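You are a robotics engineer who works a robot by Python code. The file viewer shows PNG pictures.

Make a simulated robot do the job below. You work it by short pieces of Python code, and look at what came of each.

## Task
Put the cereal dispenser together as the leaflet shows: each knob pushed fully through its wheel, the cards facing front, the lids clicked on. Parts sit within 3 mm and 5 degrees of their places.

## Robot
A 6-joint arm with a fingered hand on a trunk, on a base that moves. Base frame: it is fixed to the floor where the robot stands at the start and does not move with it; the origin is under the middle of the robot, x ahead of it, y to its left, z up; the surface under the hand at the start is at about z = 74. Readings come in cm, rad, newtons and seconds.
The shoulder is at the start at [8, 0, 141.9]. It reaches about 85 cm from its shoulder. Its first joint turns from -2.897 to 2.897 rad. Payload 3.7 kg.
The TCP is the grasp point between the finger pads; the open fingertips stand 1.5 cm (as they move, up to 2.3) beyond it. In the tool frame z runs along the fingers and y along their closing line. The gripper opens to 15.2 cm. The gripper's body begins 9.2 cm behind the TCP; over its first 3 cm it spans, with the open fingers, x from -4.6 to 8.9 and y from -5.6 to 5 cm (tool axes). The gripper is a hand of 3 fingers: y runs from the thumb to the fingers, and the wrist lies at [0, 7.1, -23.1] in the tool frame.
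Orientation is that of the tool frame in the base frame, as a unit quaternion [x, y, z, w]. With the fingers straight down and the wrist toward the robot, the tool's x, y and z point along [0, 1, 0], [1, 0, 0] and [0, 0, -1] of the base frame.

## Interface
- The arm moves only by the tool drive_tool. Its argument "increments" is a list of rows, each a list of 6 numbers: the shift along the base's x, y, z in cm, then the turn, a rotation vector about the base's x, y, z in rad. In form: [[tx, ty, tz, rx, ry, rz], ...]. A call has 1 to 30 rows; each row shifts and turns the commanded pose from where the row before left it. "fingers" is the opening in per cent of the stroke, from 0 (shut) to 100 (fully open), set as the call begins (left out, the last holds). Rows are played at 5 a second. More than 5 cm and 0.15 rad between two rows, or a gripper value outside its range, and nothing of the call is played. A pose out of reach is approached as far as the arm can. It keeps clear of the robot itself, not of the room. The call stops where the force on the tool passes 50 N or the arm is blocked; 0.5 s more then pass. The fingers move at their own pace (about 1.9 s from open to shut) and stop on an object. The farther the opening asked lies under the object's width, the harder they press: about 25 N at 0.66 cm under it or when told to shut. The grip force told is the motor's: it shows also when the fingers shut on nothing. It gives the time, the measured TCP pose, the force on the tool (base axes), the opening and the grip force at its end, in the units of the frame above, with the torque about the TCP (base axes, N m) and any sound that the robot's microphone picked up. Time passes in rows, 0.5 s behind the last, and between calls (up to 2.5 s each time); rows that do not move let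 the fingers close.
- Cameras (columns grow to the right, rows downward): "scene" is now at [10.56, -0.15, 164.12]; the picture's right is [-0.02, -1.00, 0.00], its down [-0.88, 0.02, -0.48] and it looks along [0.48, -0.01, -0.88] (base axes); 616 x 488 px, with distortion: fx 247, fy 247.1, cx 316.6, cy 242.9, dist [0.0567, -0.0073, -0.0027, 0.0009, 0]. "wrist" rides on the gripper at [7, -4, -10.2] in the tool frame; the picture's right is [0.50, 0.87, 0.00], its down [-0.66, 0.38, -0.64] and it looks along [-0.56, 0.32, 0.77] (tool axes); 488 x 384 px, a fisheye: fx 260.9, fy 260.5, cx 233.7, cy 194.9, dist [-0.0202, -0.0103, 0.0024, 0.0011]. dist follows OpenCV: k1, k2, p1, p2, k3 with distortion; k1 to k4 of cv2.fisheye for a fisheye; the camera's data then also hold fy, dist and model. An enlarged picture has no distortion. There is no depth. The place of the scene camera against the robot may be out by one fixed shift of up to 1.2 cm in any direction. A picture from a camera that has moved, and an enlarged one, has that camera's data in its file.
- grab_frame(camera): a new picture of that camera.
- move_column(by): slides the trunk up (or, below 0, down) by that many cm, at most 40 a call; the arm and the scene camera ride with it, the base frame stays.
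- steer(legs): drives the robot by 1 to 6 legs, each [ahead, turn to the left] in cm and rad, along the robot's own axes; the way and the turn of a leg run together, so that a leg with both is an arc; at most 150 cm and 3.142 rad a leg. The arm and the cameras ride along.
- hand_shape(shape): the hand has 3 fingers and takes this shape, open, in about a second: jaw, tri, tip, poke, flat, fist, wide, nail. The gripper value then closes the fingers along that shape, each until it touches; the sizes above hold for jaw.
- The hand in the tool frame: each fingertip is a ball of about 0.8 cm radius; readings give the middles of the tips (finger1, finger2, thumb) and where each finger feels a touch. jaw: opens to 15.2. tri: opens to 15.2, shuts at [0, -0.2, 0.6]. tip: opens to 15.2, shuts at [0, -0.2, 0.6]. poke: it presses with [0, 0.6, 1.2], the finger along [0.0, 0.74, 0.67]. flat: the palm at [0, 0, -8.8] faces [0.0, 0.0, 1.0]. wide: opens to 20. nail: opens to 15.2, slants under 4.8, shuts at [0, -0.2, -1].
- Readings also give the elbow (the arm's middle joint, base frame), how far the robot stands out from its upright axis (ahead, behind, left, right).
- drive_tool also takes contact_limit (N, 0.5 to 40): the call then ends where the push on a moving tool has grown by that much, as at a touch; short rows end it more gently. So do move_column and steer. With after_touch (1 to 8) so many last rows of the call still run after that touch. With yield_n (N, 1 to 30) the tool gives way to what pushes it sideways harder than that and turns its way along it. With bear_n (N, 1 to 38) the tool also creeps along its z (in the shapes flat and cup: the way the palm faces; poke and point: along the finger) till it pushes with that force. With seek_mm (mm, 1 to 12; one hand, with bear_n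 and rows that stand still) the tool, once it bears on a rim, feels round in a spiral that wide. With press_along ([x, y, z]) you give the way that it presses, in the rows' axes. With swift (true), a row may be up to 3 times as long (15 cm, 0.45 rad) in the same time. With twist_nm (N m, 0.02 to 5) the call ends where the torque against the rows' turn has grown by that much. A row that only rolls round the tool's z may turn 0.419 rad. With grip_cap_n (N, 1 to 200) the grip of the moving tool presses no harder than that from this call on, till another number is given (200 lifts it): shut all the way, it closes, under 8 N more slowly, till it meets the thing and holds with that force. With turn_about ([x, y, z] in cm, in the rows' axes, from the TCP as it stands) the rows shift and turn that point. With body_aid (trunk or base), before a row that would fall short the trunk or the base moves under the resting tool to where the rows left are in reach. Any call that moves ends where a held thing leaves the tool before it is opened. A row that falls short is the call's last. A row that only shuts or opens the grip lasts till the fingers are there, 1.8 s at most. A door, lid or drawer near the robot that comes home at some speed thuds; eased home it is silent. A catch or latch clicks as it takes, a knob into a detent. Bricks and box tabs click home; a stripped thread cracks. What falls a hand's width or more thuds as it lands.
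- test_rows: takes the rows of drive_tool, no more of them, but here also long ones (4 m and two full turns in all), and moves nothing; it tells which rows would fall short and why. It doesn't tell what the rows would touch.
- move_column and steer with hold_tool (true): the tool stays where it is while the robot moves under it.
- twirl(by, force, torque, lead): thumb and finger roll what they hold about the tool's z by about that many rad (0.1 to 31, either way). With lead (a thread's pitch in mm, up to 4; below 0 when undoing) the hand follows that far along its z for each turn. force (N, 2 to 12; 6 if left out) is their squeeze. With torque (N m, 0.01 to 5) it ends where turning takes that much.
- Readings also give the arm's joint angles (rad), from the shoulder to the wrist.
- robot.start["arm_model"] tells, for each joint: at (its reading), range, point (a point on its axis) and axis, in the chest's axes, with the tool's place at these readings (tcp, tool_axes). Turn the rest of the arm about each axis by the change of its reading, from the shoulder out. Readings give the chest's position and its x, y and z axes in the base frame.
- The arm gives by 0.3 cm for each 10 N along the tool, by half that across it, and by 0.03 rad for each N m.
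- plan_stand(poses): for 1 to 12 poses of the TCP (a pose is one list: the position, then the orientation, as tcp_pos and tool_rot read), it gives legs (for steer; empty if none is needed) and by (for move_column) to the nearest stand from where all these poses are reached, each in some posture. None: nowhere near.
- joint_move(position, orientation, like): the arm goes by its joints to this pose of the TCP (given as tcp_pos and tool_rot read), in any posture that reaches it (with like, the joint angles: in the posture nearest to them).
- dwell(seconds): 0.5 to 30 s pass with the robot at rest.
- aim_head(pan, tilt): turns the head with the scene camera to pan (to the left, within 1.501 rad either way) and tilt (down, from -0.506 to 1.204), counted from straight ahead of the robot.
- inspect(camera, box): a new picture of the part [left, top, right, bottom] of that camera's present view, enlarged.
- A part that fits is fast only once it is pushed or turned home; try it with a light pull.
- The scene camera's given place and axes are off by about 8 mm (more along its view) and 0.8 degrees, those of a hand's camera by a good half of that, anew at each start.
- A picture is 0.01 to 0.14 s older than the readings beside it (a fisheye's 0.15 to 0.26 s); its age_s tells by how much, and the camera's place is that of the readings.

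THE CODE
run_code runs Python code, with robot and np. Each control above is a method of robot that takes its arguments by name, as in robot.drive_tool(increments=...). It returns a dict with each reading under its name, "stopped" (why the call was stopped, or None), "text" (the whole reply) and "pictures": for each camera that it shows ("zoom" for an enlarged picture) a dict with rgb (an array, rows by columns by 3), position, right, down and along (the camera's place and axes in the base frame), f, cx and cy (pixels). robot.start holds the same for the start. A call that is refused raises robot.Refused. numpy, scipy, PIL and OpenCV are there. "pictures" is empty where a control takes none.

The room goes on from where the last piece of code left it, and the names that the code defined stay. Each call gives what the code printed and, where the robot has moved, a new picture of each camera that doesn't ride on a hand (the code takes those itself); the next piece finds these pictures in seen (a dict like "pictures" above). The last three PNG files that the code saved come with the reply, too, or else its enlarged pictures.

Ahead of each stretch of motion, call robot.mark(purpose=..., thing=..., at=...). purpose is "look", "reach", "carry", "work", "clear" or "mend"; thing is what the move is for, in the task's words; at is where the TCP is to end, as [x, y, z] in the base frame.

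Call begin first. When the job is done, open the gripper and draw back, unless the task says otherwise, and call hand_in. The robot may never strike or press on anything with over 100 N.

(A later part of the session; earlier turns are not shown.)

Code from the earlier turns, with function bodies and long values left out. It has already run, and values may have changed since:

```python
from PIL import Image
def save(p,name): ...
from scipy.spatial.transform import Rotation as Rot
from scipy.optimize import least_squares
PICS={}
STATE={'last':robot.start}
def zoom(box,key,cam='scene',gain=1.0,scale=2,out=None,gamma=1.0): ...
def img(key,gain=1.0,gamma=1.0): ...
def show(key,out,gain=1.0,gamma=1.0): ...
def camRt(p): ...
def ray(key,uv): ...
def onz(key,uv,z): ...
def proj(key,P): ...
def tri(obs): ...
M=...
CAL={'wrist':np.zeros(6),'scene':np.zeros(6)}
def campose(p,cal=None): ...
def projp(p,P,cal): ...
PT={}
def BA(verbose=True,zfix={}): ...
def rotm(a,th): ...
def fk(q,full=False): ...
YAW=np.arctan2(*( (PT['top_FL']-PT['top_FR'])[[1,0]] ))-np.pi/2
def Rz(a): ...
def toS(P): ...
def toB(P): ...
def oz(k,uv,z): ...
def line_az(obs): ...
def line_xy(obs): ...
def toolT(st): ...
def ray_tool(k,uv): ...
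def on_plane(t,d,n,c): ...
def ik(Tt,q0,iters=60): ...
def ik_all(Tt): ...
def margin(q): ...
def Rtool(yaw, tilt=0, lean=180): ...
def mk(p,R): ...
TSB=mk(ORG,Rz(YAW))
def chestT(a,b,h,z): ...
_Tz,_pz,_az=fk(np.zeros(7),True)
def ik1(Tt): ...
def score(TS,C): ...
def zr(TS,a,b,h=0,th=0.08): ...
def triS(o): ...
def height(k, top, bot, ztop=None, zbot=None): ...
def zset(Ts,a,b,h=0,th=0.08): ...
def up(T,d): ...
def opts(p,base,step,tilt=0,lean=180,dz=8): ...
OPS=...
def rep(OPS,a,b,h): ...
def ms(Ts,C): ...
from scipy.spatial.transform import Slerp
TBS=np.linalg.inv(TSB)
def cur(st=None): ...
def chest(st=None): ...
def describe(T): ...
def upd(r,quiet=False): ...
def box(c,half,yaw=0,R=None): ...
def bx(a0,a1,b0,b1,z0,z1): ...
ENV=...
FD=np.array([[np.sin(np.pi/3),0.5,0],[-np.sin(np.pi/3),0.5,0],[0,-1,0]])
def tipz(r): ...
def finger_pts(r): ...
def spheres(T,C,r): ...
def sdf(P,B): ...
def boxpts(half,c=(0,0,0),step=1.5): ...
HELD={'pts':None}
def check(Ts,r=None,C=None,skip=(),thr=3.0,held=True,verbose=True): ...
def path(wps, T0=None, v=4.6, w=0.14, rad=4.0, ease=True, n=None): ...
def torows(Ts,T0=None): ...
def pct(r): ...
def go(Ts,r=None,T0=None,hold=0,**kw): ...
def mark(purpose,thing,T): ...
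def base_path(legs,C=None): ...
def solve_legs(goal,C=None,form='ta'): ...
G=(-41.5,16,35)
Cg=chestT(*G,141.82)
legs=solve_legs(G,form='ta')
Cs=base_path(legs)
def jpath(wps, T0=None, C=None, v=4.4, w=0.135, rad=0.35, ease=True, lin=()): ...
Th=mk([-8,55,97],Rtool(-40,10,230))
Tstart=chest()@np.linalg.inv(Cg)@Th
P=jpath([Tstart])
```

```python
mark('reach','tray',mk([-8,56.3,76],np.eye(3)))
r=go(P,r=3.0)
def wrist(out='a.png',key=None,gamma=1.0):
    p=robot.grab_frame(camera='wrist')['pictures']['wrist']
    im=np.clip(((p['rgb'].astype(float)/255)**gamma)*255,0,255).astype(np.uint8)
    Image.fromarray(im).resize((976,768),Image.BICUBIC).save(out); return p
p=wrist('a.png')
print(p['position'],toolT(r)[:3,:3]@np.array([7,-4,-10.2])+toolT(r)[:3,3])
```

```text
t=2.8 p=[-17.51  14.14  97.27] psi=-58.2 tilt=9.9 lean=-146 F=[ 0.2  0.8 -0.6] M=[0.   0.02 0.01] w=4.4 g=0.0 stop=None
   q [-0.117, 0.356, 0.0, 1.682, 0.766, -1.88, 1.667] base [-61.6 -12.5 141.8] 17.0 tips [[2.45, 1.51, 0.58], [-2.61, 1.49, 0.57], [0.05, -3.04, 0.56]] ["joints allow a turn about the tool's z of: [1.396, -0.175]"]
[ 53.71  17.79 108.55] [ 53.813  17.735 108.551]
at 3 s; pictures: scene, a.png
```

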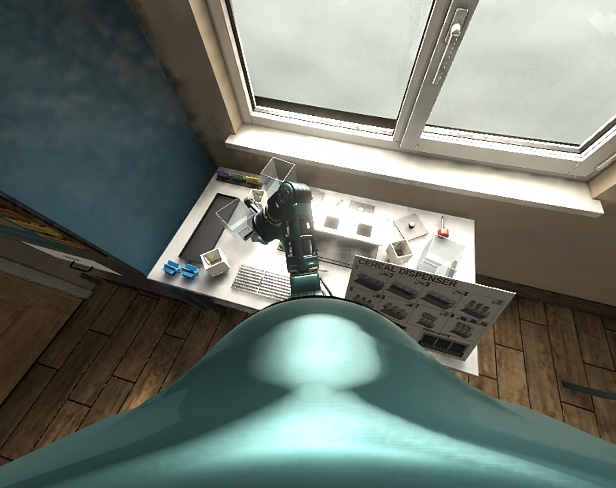

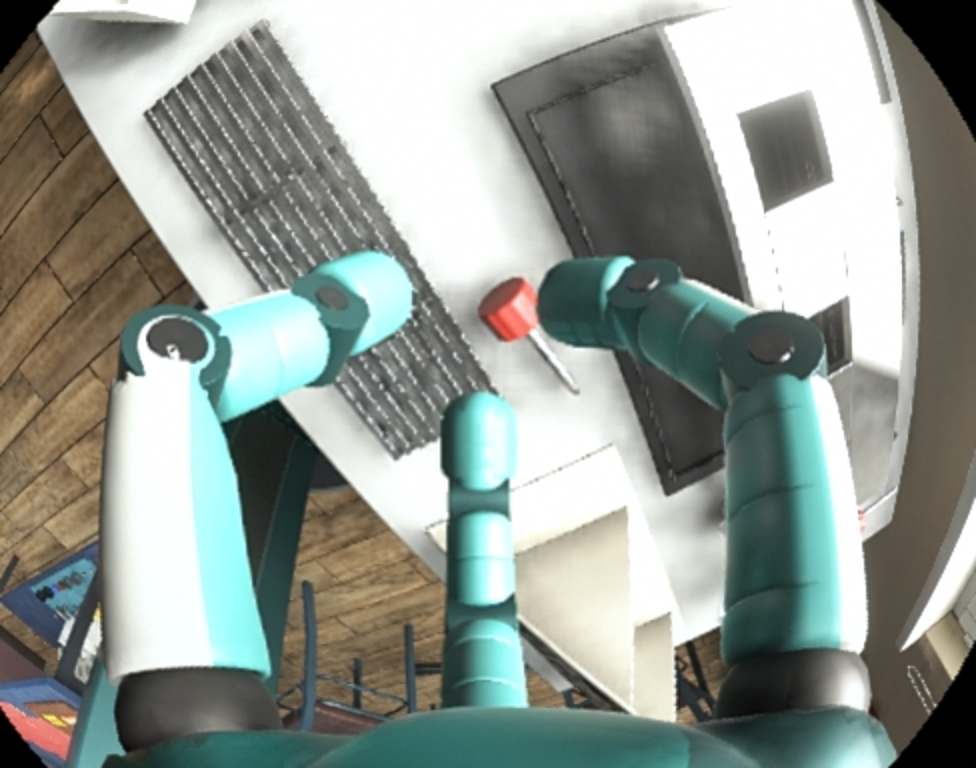

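```python
zoom([50,110,220,220],'w1a',cam='wrist',out='a.png')
zoom([260,110,420,220],'w1b',cam='wrist',out='b.png')
zoom([235,10,425,160],'w1c',cam='wrist',out='c.png',gamma=0.8)
zoom([60,0,220,140],'w1d',cam='wrist'); zoom([180,130,370,290],'w1e',cam='wrist'); zoom([200,190,380,370],'w1f',cam='wrist')
zoom([150,235,240,295],'s1a'); zoom([215,255,305,315],'s1b'); zoom([170,185,260,265],'s1c'); zoom([235,175,335,275],'s1d')
```

```text
at 3 s; pictures: a.png, b.png, c.png
```

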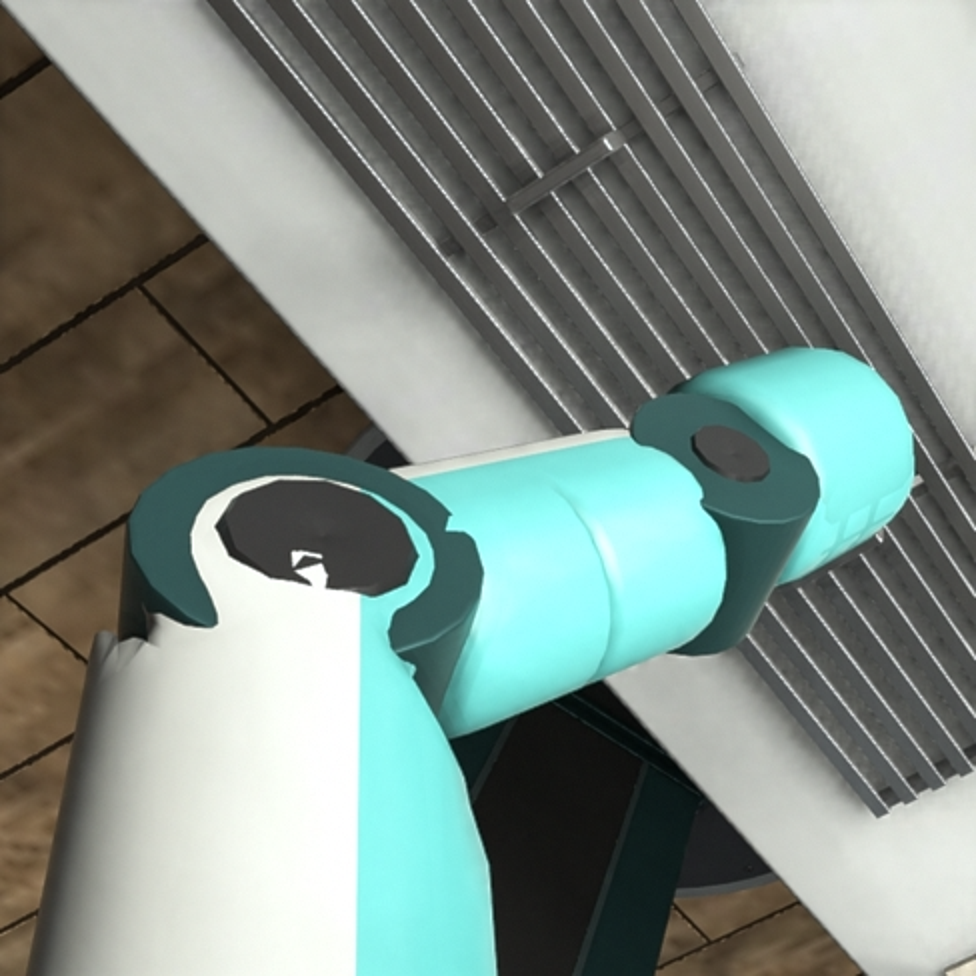

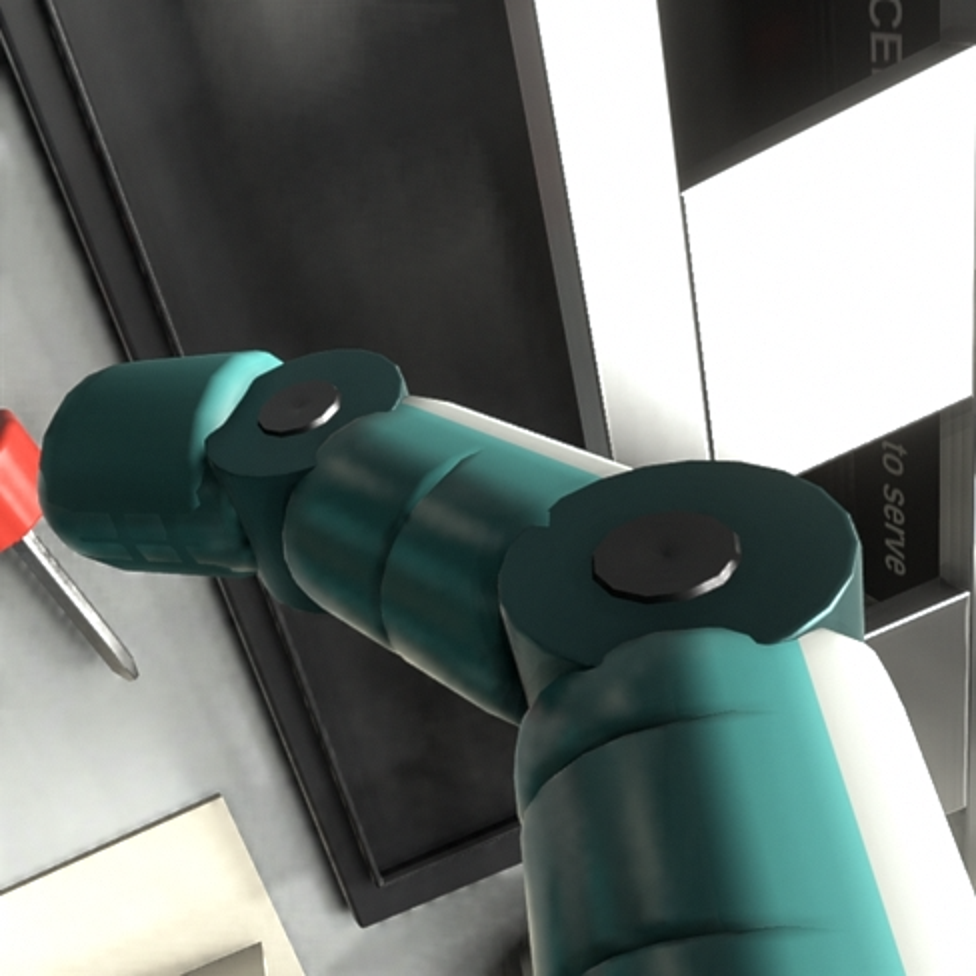

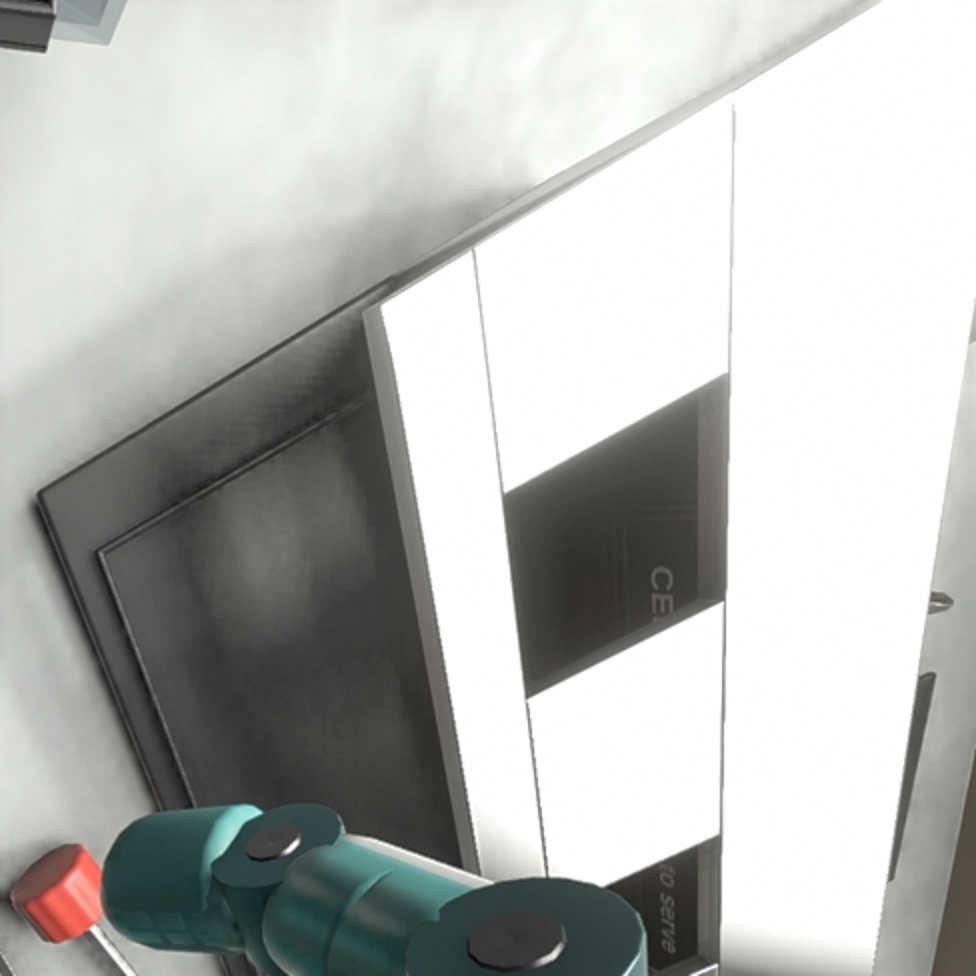

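```python
show('w1d','a.png');show('w1e','b.png');show('s1a','c.png')
```

```text
at 3 s; pictures: a.png, b.png, c.png
```

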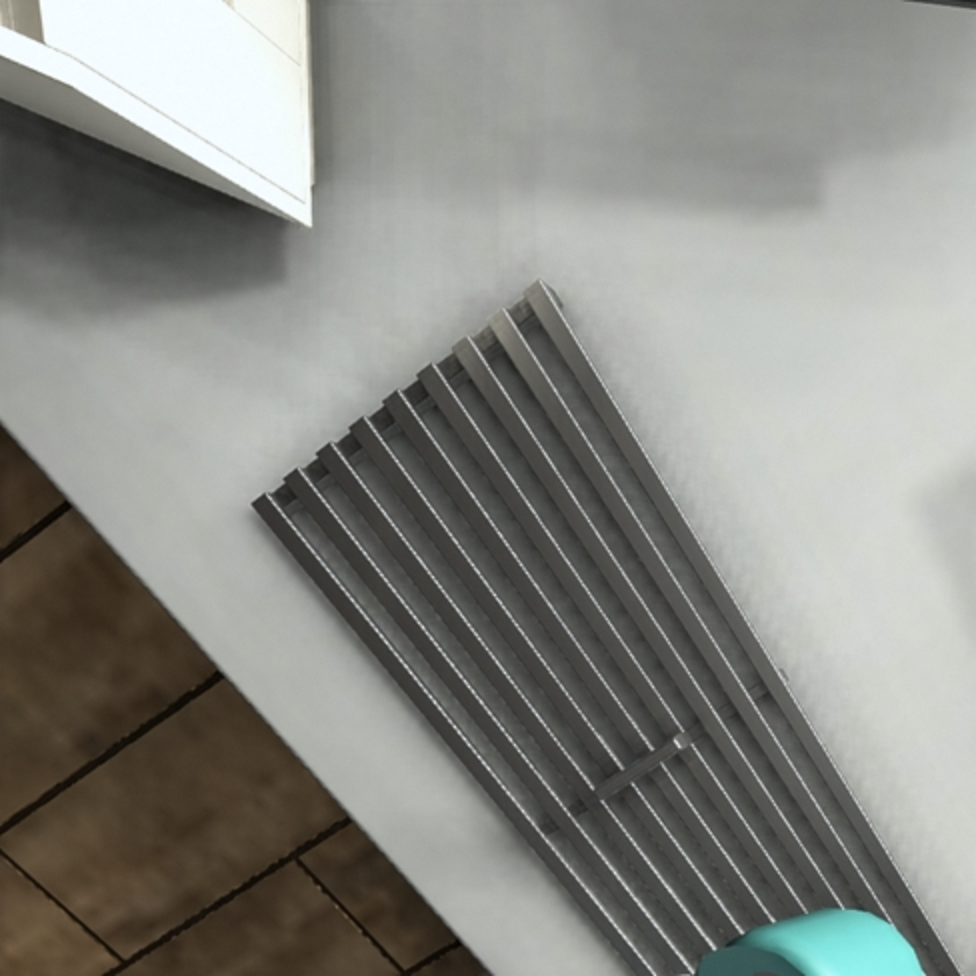

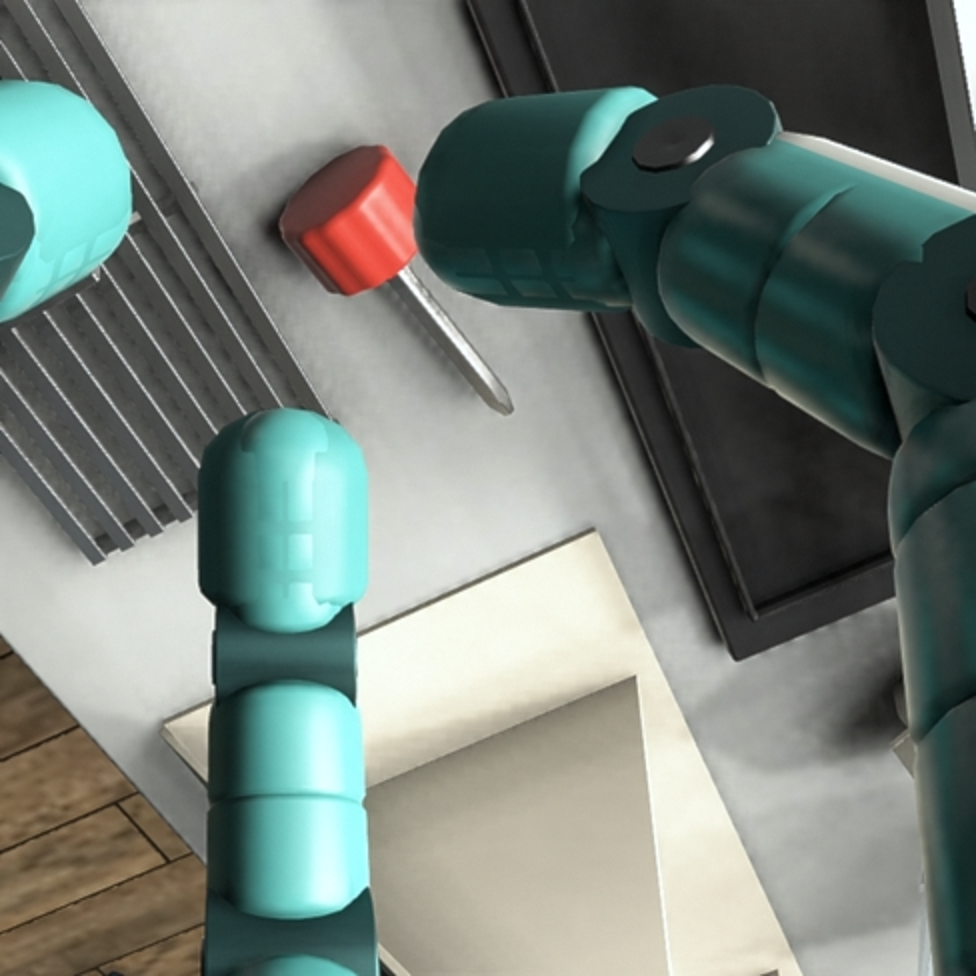

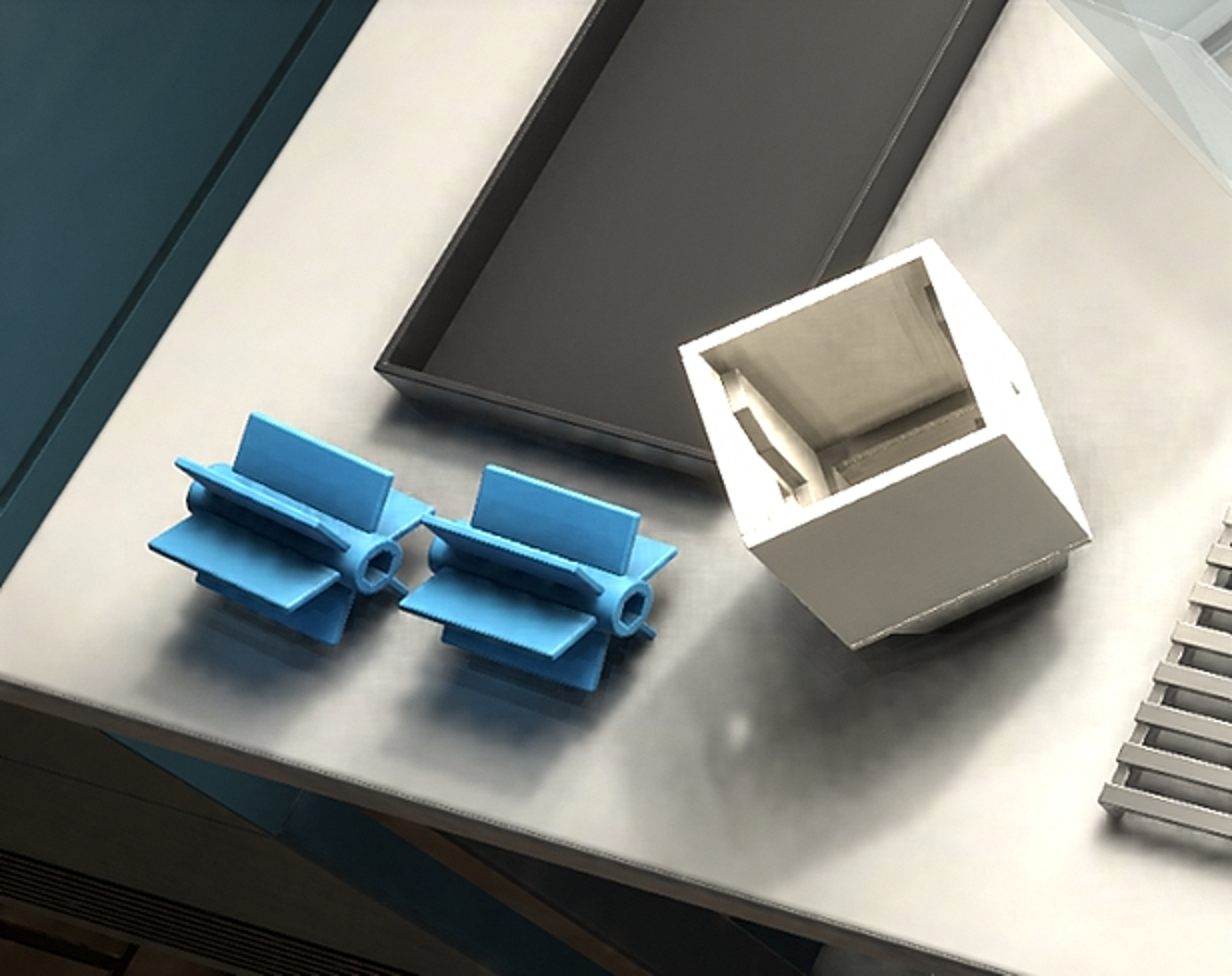

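```python
show('s1b','a.png');show('s1c','b.png');show('w1f','c.png')
```

```text
at 3 s; pictures: a.png, b.png, c.png
```

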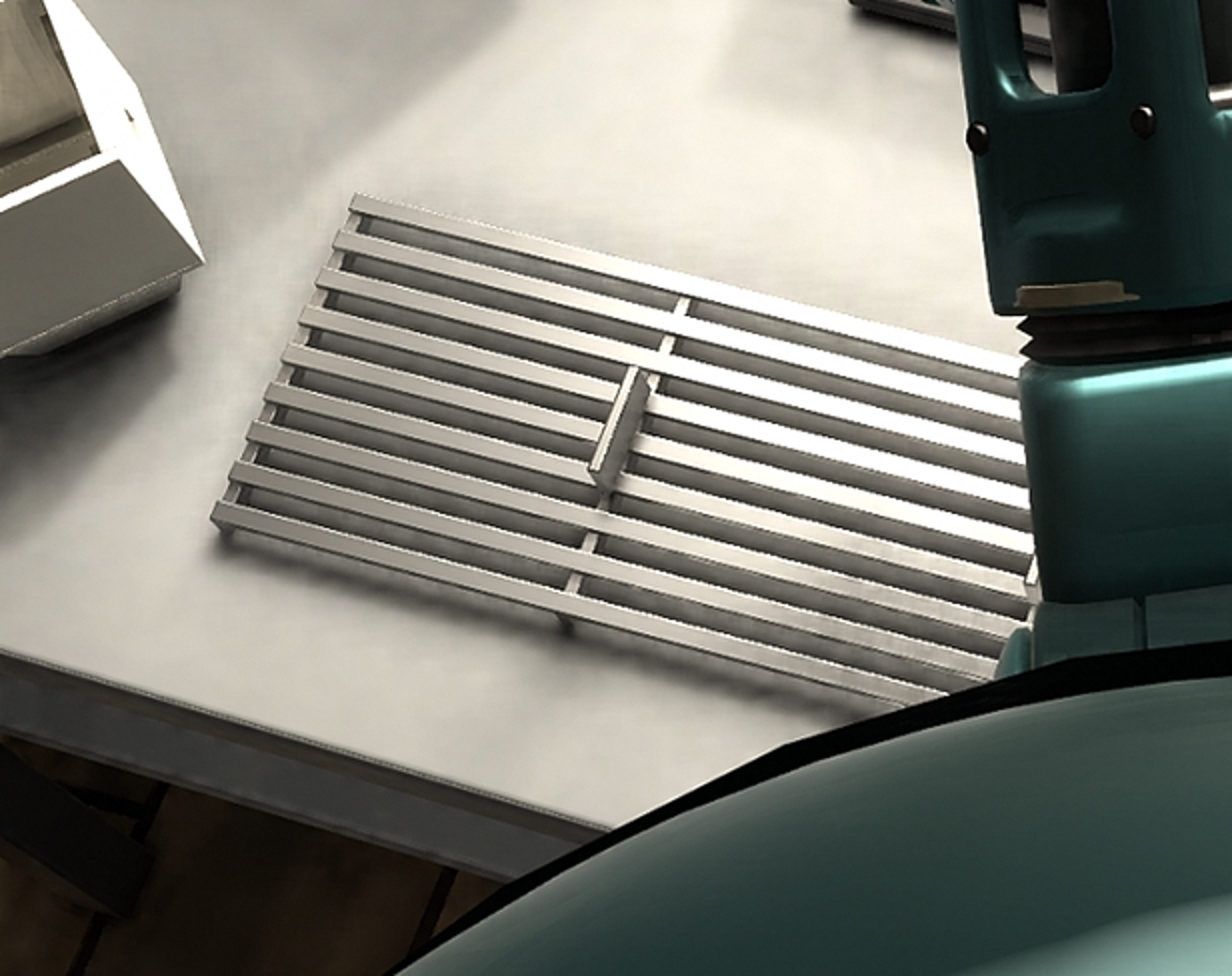

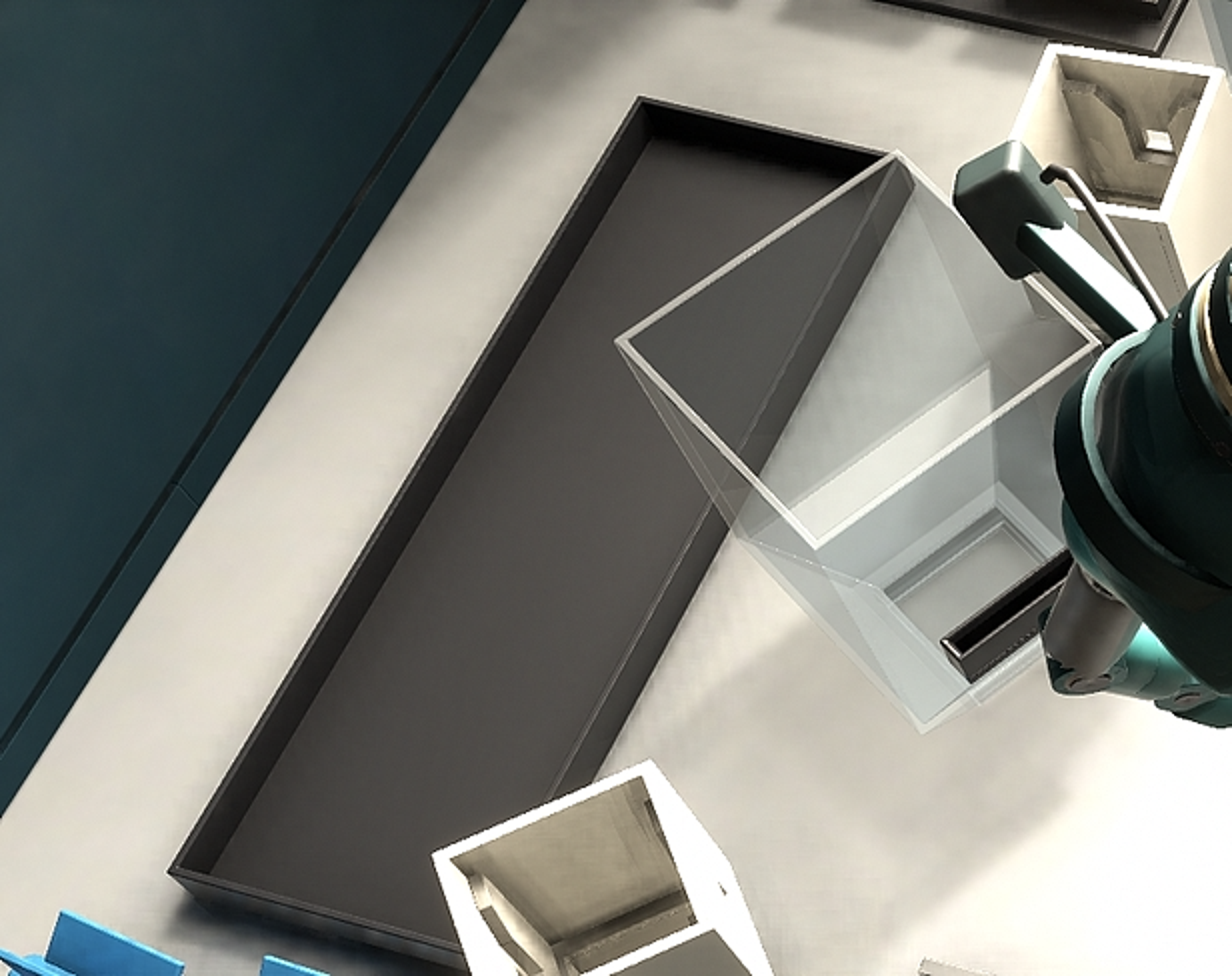

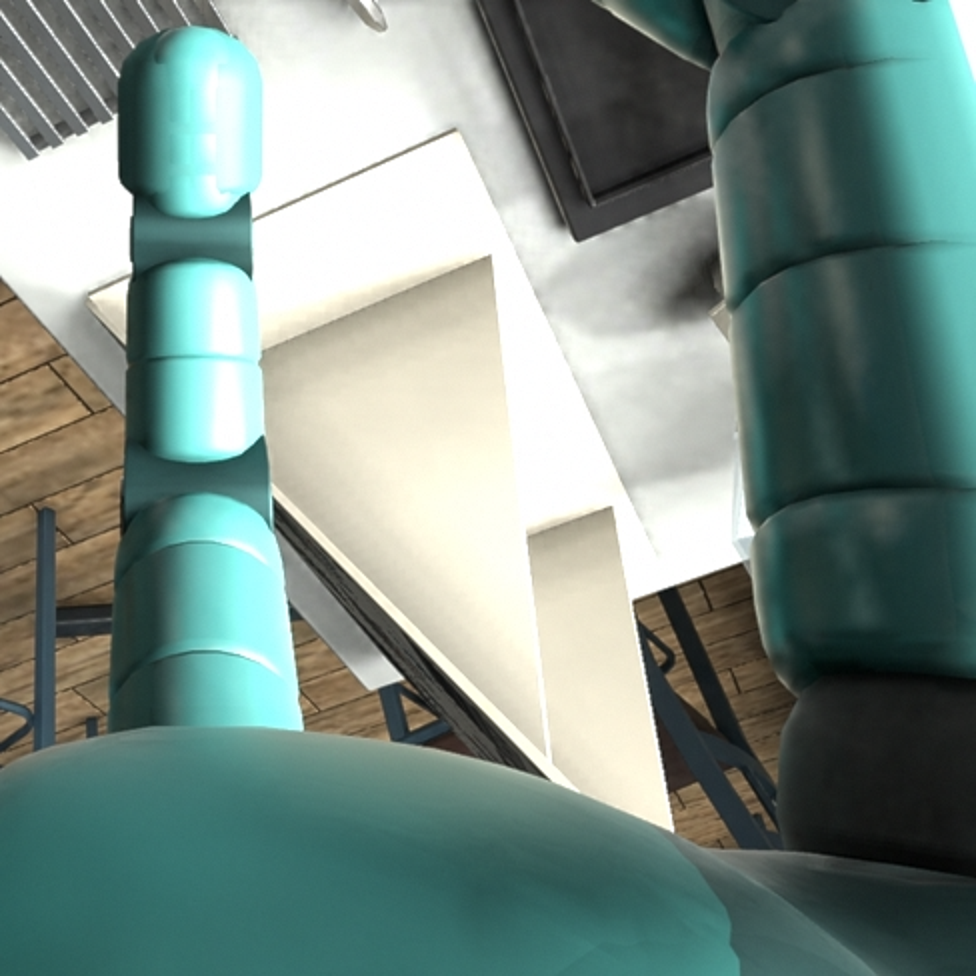

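```python
from scipy.sparse import lil_matrix
M['base_FL'].append(('w1c',(40,497))); M['rim_FL'].append(('w1c',(97,553))); M['top_FL'].append(('w1c',(381,306))); M['k1tip'].append(('w1e',(508,411)))
M['grille_BR']=[('s0j',(1148,286)),('w0m',(368,919))]
M.update({'grille_BL':[('w1d',(543,280)),('s1b',(356,193))],'grille_FL':[('w1d',(251,503)),('s1b',(210,518))],'grille_FR':[('w1e',(95,565)),('w0b',(171,735))],
'hL_FL':[('w1c',(504,494)),('s0c',(272,474))],'hL_FR':[('w1c',(528,699)),('s0c',(432,513))],'hL_BR':[('w1c',(723,602)),('s0c',(479,380))],'hL_BL':[('w1c',(728,373)),('s0c',(322,346))],
'base_FR':[('w1e',(736,660)),('w0d',(118,463))],'rim_FR':[('w1e',(754,622)),('w0d',(153,466))],
'foot':[('w1e',(596,531)),('w0d',(162,370))],
'ho1a':[('s1a',(678,347)),('w0c',(641,453))],'ho1b':[('s1a',(931,238)),('w0c',(555,879))],'ho1c':[('s1a',(1003,435)),('w0c',(160,857)),('w1d',(312,226))],'ho1d':[('s1a',(746,548)),('w0c',(195,427))],
'tray_NL':[('s1a',(374,368)),('w0a',(727,461))],
'tab_a':[('s0j',(431,294)),('w0m',(527,545))],'tab_b':[('s0j',(371,482)),('w0m',(341,428))]})
SAMEZ=[['top_FL','top_BL','top_FR','top_BR','hL_FL','hL_FR','hL_BR','hL_BL'],['h1a','h1b','h1c','h1d','h2a','h2b','h2c'],['ho2a','ho2b','ho2c','ho2d','ho1a','ho1b','ho1c','ho1d'],['cardYl','cardYr'],['grille_BL','grille_FL','grille_FR','grille_BR'],['base_FL','base_FR'],['rim_FL','rim_FR']]
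F2=[('w0l',(466,225)),('w1e',(284,520)),('w1e',(287,800))]
ADJ={}
def gkey(p): return (p['cam'],tuple(np.round(p['position'],2)),tuple(np.round(p['along'],4)))
def campose(p,cal=None,adj=None):
    R,t=camRt(p); c=(cal or CAL)[p['cam']]
    R2=R@Rot.from_rotvec(c[:3]).as_matrix(); t2=t+R@c[3:]
    a=(ADJ if adj is None else adj).get(gkey(p))
    if a is not None: t2=t2+a[3:]; R2=Rot.from_rotvec(a[:3]).as_matrix()@R2
    return R2,t2
NOM=np.array([6.93,-4.0,-10.22])
_r=np.array([0.5,0.866,0]); _al=np.array([-0.6428*0.866,0.6428*0.5,0.766]); NOMR=np.array([_r,np.cross(_al,_r),_al]).T
def camtool(cal=None):
    c=(cal or CAL)['wrist']; return NOMR@Rot.from_rotvec(c[:3]).as_matrix(),NOM+NOMR@c[3:]
def pixdir(key,uv):
    p=PICS[key]; s=p['scale']; d=np.array([((uv[0]+0.5)/s-0.5-p['cx'])/p['f'],((uv[1]+0.5)/s-0.5-p['cy'])/p['f'],1.0]); return d/np.linalg.norm(d)
def ray_tool(k,uv):
    R,t=camtool(); return t,R@pixdir(k,uv)
SIG={'wrist':(0.0015,0.05),'scene':(0.0015,0.05)}
def BA(verbose=True,show_all=False):
    names=list(M); P0=np.array([PT[n] if n in PT else tri(M[n])[0] for n in names])
    keys=sorted({k for n in names for k,_ in M[n]}); groups=sorted({gkey(PICS[k]) for k in keys}); ng=len(groups)
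    rp={g:next(PICS[k] for k in keys if gkey(PICS[k])==g) for g in groups}
    oi=np.array([i for i,n in enumerate(names) for _ in M[n]]); og=np.array([groups.index(gkey(PICS[k])) for n in names for k,_ in M[n]])
    od=np.array([pixdir(k,uv) for n in names for k,uv in M[n]]); osig=np.array([1.8/(PICS[k]['f']*PICS[k]['scale']) for n in names for k,uv in M[n]])
    base=[camRt(rp[g]) for g in groups]; Rb=np.array([b[0] for b in base]); tb=np.array([b[1] for b in base]); isw=np.array([g[0]=='wrist' for g in groups])
    sg=np.array([[SIG[g[0]][0]]*3+[SIG[g[0]][1]]*3 for g in groups])
    def poses(x):
        cal=np.where(isw[:,None],x[:6],x[6:12]); a=x[12:12+6*ng].reshape(-1,6)
        R=Rot.from_rotvec(a[:,:3]).as_matrix()@Rb@Rot.from_rotvec(cal[:,:3]).as_matrix(); t=tb+np.einsum('gij,gj->gi',Rb,cal[:,3:])+a[:,3:]
        return R,t,a
    def res(x):
        R,t,a=poses(x); P=x[12+6*ng:].reshape(-1,3)
        q=np.einsum('oi,oij->oj',P[oi]-t[og],R[og]); e=(q[:,:2]/q[:,2:]-od[:,:2]/od[:,2:])/osig[:,None]
        out=[e.ravel(),(a/sg).ravel()]
        for g in SAMEZ:
            z=np.array([P[names.index(n)][2] for n in g if n in names]); out.append((z-z.mean())/0.02)
        Rc,tc=camtool({'wrist':x[:6]})
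        for k,uv in F2:
            d=Rc@pixdir(k,uv); out.append([(tc+d*(15 if k!='w0l' else 19))@_r/0.06])
        out+=[x[:3]/0.006,x[3:6]/0.35,x[6:9]/0.012,x[9:12]/1.0]
        return np.concatenate(out)
    x0=np.r_[CAL['wrist'],CAL['scene'],np.ravel([ADJ.get(g,np.zeros(6)) for g in groups]),P0.ravel()]
    s=least_squares(res,x0,loss='soft_l1',f_scale=2.0,x_scale='jac')
    x=s.x; CAL['wrist']=x[:6].copy(); CAL['scene']=x[6:12].copy()
    for g,a in zip(groups,x[12:12+6*ng].reshape(-1,6)): ADJ[g]=a.copy()
    for n,Pn in zip(names,x[12+6*ng:].reshape(-1,3)):
        PT[n]=Pn; e=[round(float(np.linalg.norm(proj(k,Pn)-uv)),1) for k,uv in M[n]]
        if show_all or max(e)>3.5: print(n,toS(Pn),e)
    print(CAL,'cost',round(s.cost,1)); print('sd',np.sqrt(np.diag(np.linalg.inv(s.jac.T@s.jac)))[:12])
    if verbose:
        for g in groups: print(g[0],np.array(g[1]),ADJ[g][:3]*1000,ADJ[g][3:])
BA(show_all=True)
er=np.array([np.sin(np.pi/3),0.5,0]); et=np.array([0.5,-np.sin(np.pi/3),0])
for k,uv in [('w0j',(673,481)),('w0j',(592,720)),('w1a',(731,453)),('w1a',(317,535))]: print('thumb',on_plane(*ray_tool(k,uv),np.array([1,0,0.]),0.8))
for k,uv in [('w0k',(388,782)),('w0k',(453,906)),('w1b',(299,407)),('w1b',(666,553))]:
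    Q=on_plane(*ray_tool(k,uv),et,0.8); print('f1',Q@er,Q[2])
print('leg foot',oz('s1b',(130,915),0),oz('s1b',(155,855),0))
```

```text
base_FL [-11.115  19.197  74.505] [2.3, 1.1, 2.8]
rim_FL [-10.053  16.638  75.132] [3.2, 0.6, 3.5]
top_FL [-4.529 19.229 86.307] [1.7, 2.6, 1.5]
top_BL [ 8.174 19.06  86.304] [1.3, 4.3]
top_FR [ -4.883 -21.136  86.311] [1.6, 3.5]
top_BR [  7.759 -21.301  86.31 ] [1.2, 2.2]
h1a [-9.375 41.68  89.561] [1.6, 1.3]
h1b [-14.664  32.569  89.561] [0.5, 0.8]
h1c [-5.627 27.205 89.559] [0.2, 0.3]
h1d [-0.317 36.403 89.562] [0.8, 1.0]
ho2a [ 3.178 36.413 83.031] [2.2, 4.4]
ho2b [ 3.734 30.04  83.028] [0.9, 2.1]
ho2c [10.462 30.554 83.028] [1.2, 1.6]
ho2d [ 9.976 36.945 83.029] [2.0, 2.3]
h2a [13.558 32.805 89.557] [1.5, 1.6]
h2b [11.802 22.388 89.558] [0.6, 0.7]
h2c [22.159 20.604 89.553] [1.6, 2.9]
cardYl [20.137 44.989 77.965] [0.1, 0.2]
cardYr [20.261 38.907 77.965] [0.3, 0.4]
k1tip [-15.333  -3.746  75.34 ] [2.8, 0.7, 4.6]
grille_BR [-20.855  -2.614  74.489] [0.5, 0.7]
grille_BL [-21.124  31.091  74.487] [3.6, 18.5]
grille_FL [-31.48   31.125  74.492] [3.4, 23.7]
grille_FR [-31.099  -2.544  74.496] [2.5, 4.0]
hL_FL [-2.501 14.288 86.31 ] [0.5, 0.8]
hL_FR [-2.611  8.94  86.313] [1.2, 1.2]
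hL_BR [ 2.65   8.891 86.315] [1.6, 1.8]
hL_BL [ 2.758 14.232 86.314] [2.1, 3.0]
base_FR [-11.586 -20.537  74.507] [0.9, 1.3]
rim_FR [-10.451 -18.167  75.136] [1.2, 2.5]
foot [-14.456 -11.709  73.711] [0.1, 0.2]
ho1a [-24.724  42.655  83.026] [0.9, 0.4]
ho1b [-19.961  37.64   83.03 ] [2.1, 1.6]
ho1c [-24.581  32.421  82.978] [35.0, 40.2, 141.3]
ho1d [-29.444  38.185  83.033] [2.7, 1.2]
tray_NL [-24.745  56.491  74.186] [1.6, 1.2]
tab_a [-24.484   7.935  76.27 ] [1.3, 1.1]
tab_b [-27.574   7.898  76.282] [0.9, 0.8]
{'wrist': array([-0.001,  0.007,  0.   , -0.447,  0.104,  0.307]), 'scene': array([ 0.003, -0.002,  0.009,  0.031, -0.157, -1.865])} cost 385.9
sd [0.002 0.004 0.004 0.078 0.237 0.33  0.003 0.005 0.005 0.449 0.351 0.474]
scene [ 10.55  -0.17 164.15] [-1.086  0.615  0.062] [-0.    -0.017 -0.02 ]
scene [ 10.56  -0.15 164.12] [ 1.203 -0.663 -0.163] [-0.001  0.017  0.023]
wrist [ 39.3   48.34 116.05] [ 1.535 -0.128 -5.503] [ 0.003 -0.008  0.004]
wrist [ 53.71  17.79 108.55] [-0.946  1.118  6.644] [-0.002  0.008 -0.008]
thumb [ 0.8   -8.351 -1.376]
thumb [ 0.8   -7.166 -4.653]
thumb [ 0.8   -3.989 -1.222]
thumb [ 0.8   -6.102 -4.096]
f1 8.326699531275343 -1.2550300261390106
f1 7.167919374326473 -4.719495251429395
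f1 4.293881457515905 -0.6573202015299877
f1 5.7114992834757246 -3.9564593956695715
leg foot [-33.542  58.707   0.   ] [-30.62   58.773   0.   ]
at 3 s; pictures: none, as the robot has not moved
```

```python
M['ho1c']=M['ho1c'][:2]
BA(show_all=True)
```

```text
base_FL [-11.127  19.174  74.922] [0.6, 0.4, 0.4]
rim_FL [-10.077  16.639  75.555] [0.9, 0.6, 1.0]
top_FL [-4.731 19.211 86.782] [0.8, 2.1, 1.2]
top_BL [ 7.963 19.093 86.78 ] [0.9, 2.8]
top_FR [ -5.062 -20.89   86.784] [1.1, 2.1]
top_BR [  7.542 -21.074  86.786] [0.4, 1.4]
h1a [-9.576 41.569 90.074] [1.2, 1.1]
h1b [-14.834  32.539  90.069] [1.3, 1.4]
h1c [-5.843 27.194 90.071] [0.6, 0.9]
h1d [-0.554 36.325 90.077] [0.9, 1.2]
ho2a [ 2.774 36.254 83.874] [0.7, 1.5]
ho2b [ 3.322 29.942 83.869] [1.3, 1.6]
ho2c [10.004 30.445 83.87 ] [0.6, 1.4]
ho2d [ 9.514 36.778 83.872] [1.1, 1.4]
h2a [13.286 32.749 90.075] [0.9, 1.7]
h2b [11.531 22.391 90.075] [0.3, 0.9]
h2c [21.876 20.619 90.072] [0.6, 0.7]
cardYl [19.694 44.764 78.808] [0.3, 0.5]
cardYr [19.817 38.736 78.807] [0.5, 0.6]
k1tip [-15.324  -3.608  75.724] [1.7, 0.6, 1.9]
grille_BR [-20.841  -2.462  74.819] [0.5, 0.5]
grille_BL [-20.974  30.871  74.816] [1.2, 1.3]
grille_FL [-31.21   30.858  74.819] [1.2, 1.7]
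grille_FR [-30.932  -2.458  74.819] [0.4, 0.5]
hL_FL [-2.713 14.342 86.784] [0.1, 0.2]
hL_FR [-2.795  9.058 86.784] [0.4, 0.6]
hL_BR [ 2.4    9.003 86.787] [1.1, 2.2]
hL_BL [ 2.473 14.278 86.787] [1.1, 1.5]
base_FR [-11.544 -20.41   74.921] [0.4, 1.0]
rim_FR [-10.419 -18.033  75.557] [0.3, 0.7]
foot [-14.352 -11.861  73.846] [0.0, 0.0]
ho1a [-24.85   42.62   83.873] [1.6, 0.7]
ho1b [-20.162  37.682  83.872] [0.6, 0.4]
ho1c [-24.885  33.323  83.874] [1.2, 0.8]
ho1d [-29.49   38.255  83.872] [0.1, 0.0]
tray_NL [-24.928  56.011  75.654] [0.2, 0.1]
tab_a [-24.449   8.055  76.581] [0.2, 0.2]
tab_b [-27.521   8.02   76.561] [0.4, 0.3]
{'wrist': array([-0.005,  0.012,  0.003, -0.507,  0.074,  0.319]), 'scene': array([ 0.007, -0.003,  0.009, -0.212,  0.066, -1.856])} cost 35.2
sd [0.002 0.004 0.005 0.082 0.244 0.332 0.003 0.005 0.006 0.422 0.343 0.471]
scene [ 10.55  -0.17 164.15] [-0.092 -0.068  0.13 ] [ 0.002  0.    -0.003]
scene [ 10.56  -0.15 164.12] [ 0.189 -0.043 -0.227] [-0.004  0.     0.006]
wrist [ 39.3   48.34 116.05] [ 0.287 -0.457 -9.075] [-0.    -0.014  0.023]
wrist [ 53.71  17.79 108.55] [-0.636  0.129  8.017] [ 0.002  0.013 -0.026]
at 3 s; pictures: none, as the robot has not moved
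```

```python
def cmp(st,p):
    T=toolT(st); C=TSB@chest(st); F=C@fk(np.array(st['joint angles']))
    print('fk-read',F[:3,3]-T[:3,3],1000*Rot.from_matrix(F[:3,:3]@T[:3,:3].T).as_rotvec())
    R,t=camRt(p); print('cam in tool',T[:3,:3].T@(t-T[:3,3]),1000*Rot.from_matrix(T[:3,:3].T@R@NOMR.T).as_rotvec())
cmp(robot.start,PICS['w0a']); cmp(STATE['last'],PICS['w1a'])
for k in ['w0b','w0c','w0d','w0e','w0m','w1a','w1c','w1d','w1e']: print(k,PICS[k]['position'],PICS[k]['right'],PICS[k]['f'],PICS[k]['cx'],PICS[k]['cy'],PICS[k]['age_s'])
p=zoom([235,10,425,160],'w1c2',cam='wrist'); print(p['position'],p['right'],np.abs(p['rgb'].astype(int)-PICS['w1c']['rgb']).mean())
```

```text
fk-read [ 0.052 -0.004  0.001] [-1.11   1.79   1.035]
cam in tool [  6.939  -3.875 -10.256] [ 1.181 -3.372 -1.976]
fk-read [-0.15   0.062 -0.163] [-0.288 -1.227  1.186]
cam in tool [  6.915  -4.079 -10.213] [-1.147  1.296 -1.695]
w0b [ 39.3   48.34 116.05] [ 0.866  0.5   -0.001] 666.0 443.6 340.3 0.193
w0c [ 39.3   48.34 116.05] [ 0.866  0.5   -0.001] 1112.6 64.0 660.2 0.193
w0d [ 39.3   48.34 116.05] [ 0.866  0.5   -0.001] 590.0 299.8 49.1 0.193
w0e [ 39.3   48.34 116.05] [ 0.866  0.5   -0.001] 543.7 -28.4 168.0 0.193
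w0m [ 39.3   48.34 116.05] [ 0.866  0.5   -0.001] 1820.5 876.3 224.3 0.193
w1a [ 53.71  17.79 108.55] [ 0.7   -0.71   0.081] 567.5 517.7 329.8 0.197
w1c [ 53.71  17.79 108.55] [ 0.7   -0.71   0.081] 389.3 -2.2 507.2 0.197
w1d [ 53.71  17.79 108.55] [ 0.7   -0.71   0.081] 461.9 512.5 581.4 0.197
w1e [ 53.71  17.79 108.55] [ 0.7   -0.71   0.081] 584.9 128.2 201.1 0.197
[ 53.71  17.79 108.55] [ 0.7   -0.71   0.081] 0.7940517781958255
at 3 s; pictures: 058_zoom.png
```

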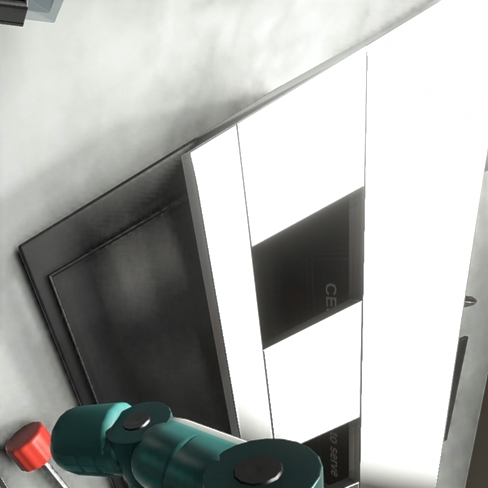

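```python
r=upd(robot.dwell(seconds=0.5))
p=zoom([235,10,425,160],'w1c2',cam='wrist',out='a.png',gamma=0.8); print(p['position'],p['right'],p['age_s'],np.abs(p['rgb'].astype(int)-PICS['w1c']['rgb']).mean())
cmp(r,p)
```

```text
t=3.3 p=[-17.49  14.18  97.26] psi=-58.1 tilt=9.9 lean=-146 F=[-0.1  0.1  0.7] M=[ 0.02  0.01 -0.03] w=4.41 g=0.1 stop=None
   q [-0.119, 0.358, 0.0, 1.679, 0.763, -1.881, 1.667] base [-61.6 -12.5 141.8] 17.0 tips [[2.55, 1.41, 0.59], [-2.61, 1.49, 0.57], [0.05, -3.04, 0.56]] ['mean force: [-0.27, -0.17, 0.06]']
[ 53.66  17.72 108.58] [ 0.702 -0.708  0.081] 0.174 16.5021261645615
fk-read [-0.155  0.05  -0.18 ] [-1.315  0.519  0.651]
cam in tool [  6.826  -3.97  -10.28 ] [-0.779 -1.341 -2.309]
at 3 s; pictures: scene, a.png
```

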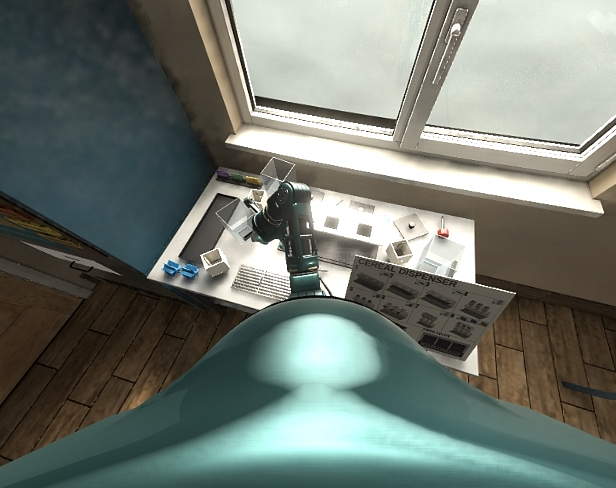

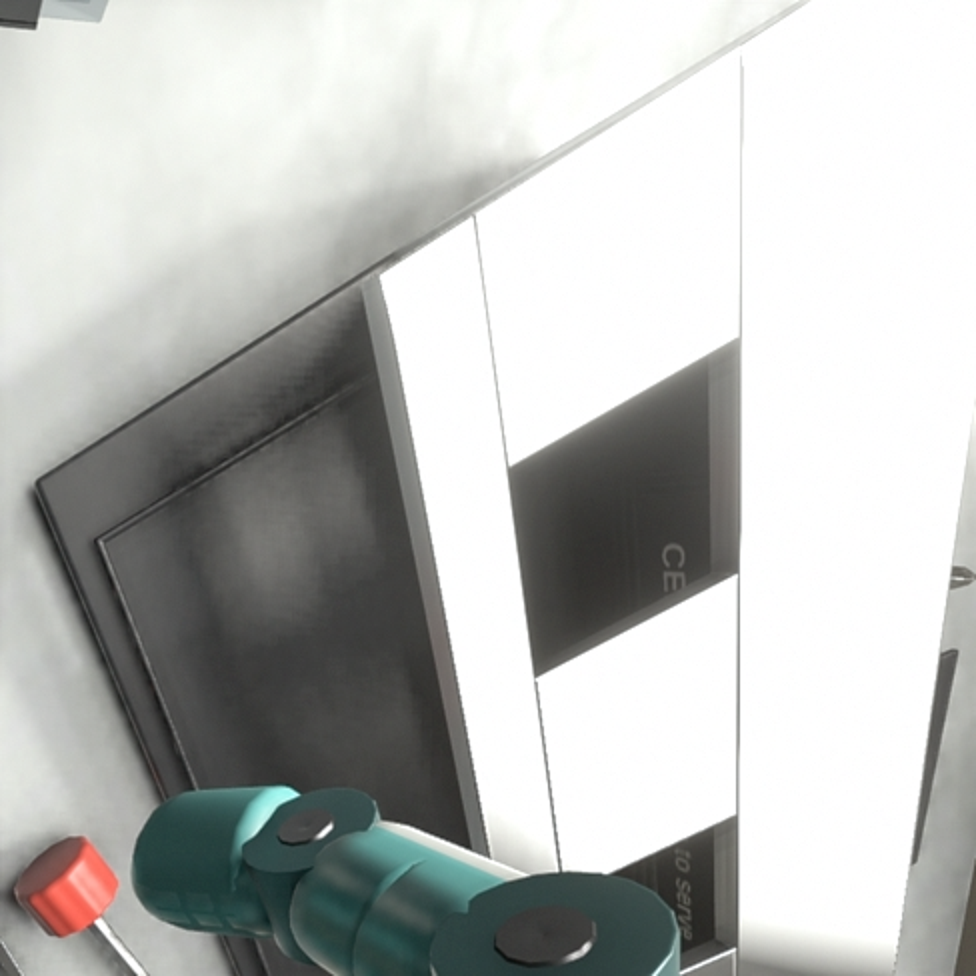

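```python
zoom([60,0,220,140],'w2d',cam='wrist',out='a.png'); zoom([180,130,370,290],'w2e',cam='wrist',out='b.png'); zoom([50,110,220,220],'w2a',cam='wrist',out='c.png')
zoom([260,110,420,220],'w2b',cam='wrist'); PICS['w2c']=PICS['w1c2']
```

```text
at 3 s; pictures: a.png, b.png, c.png
```

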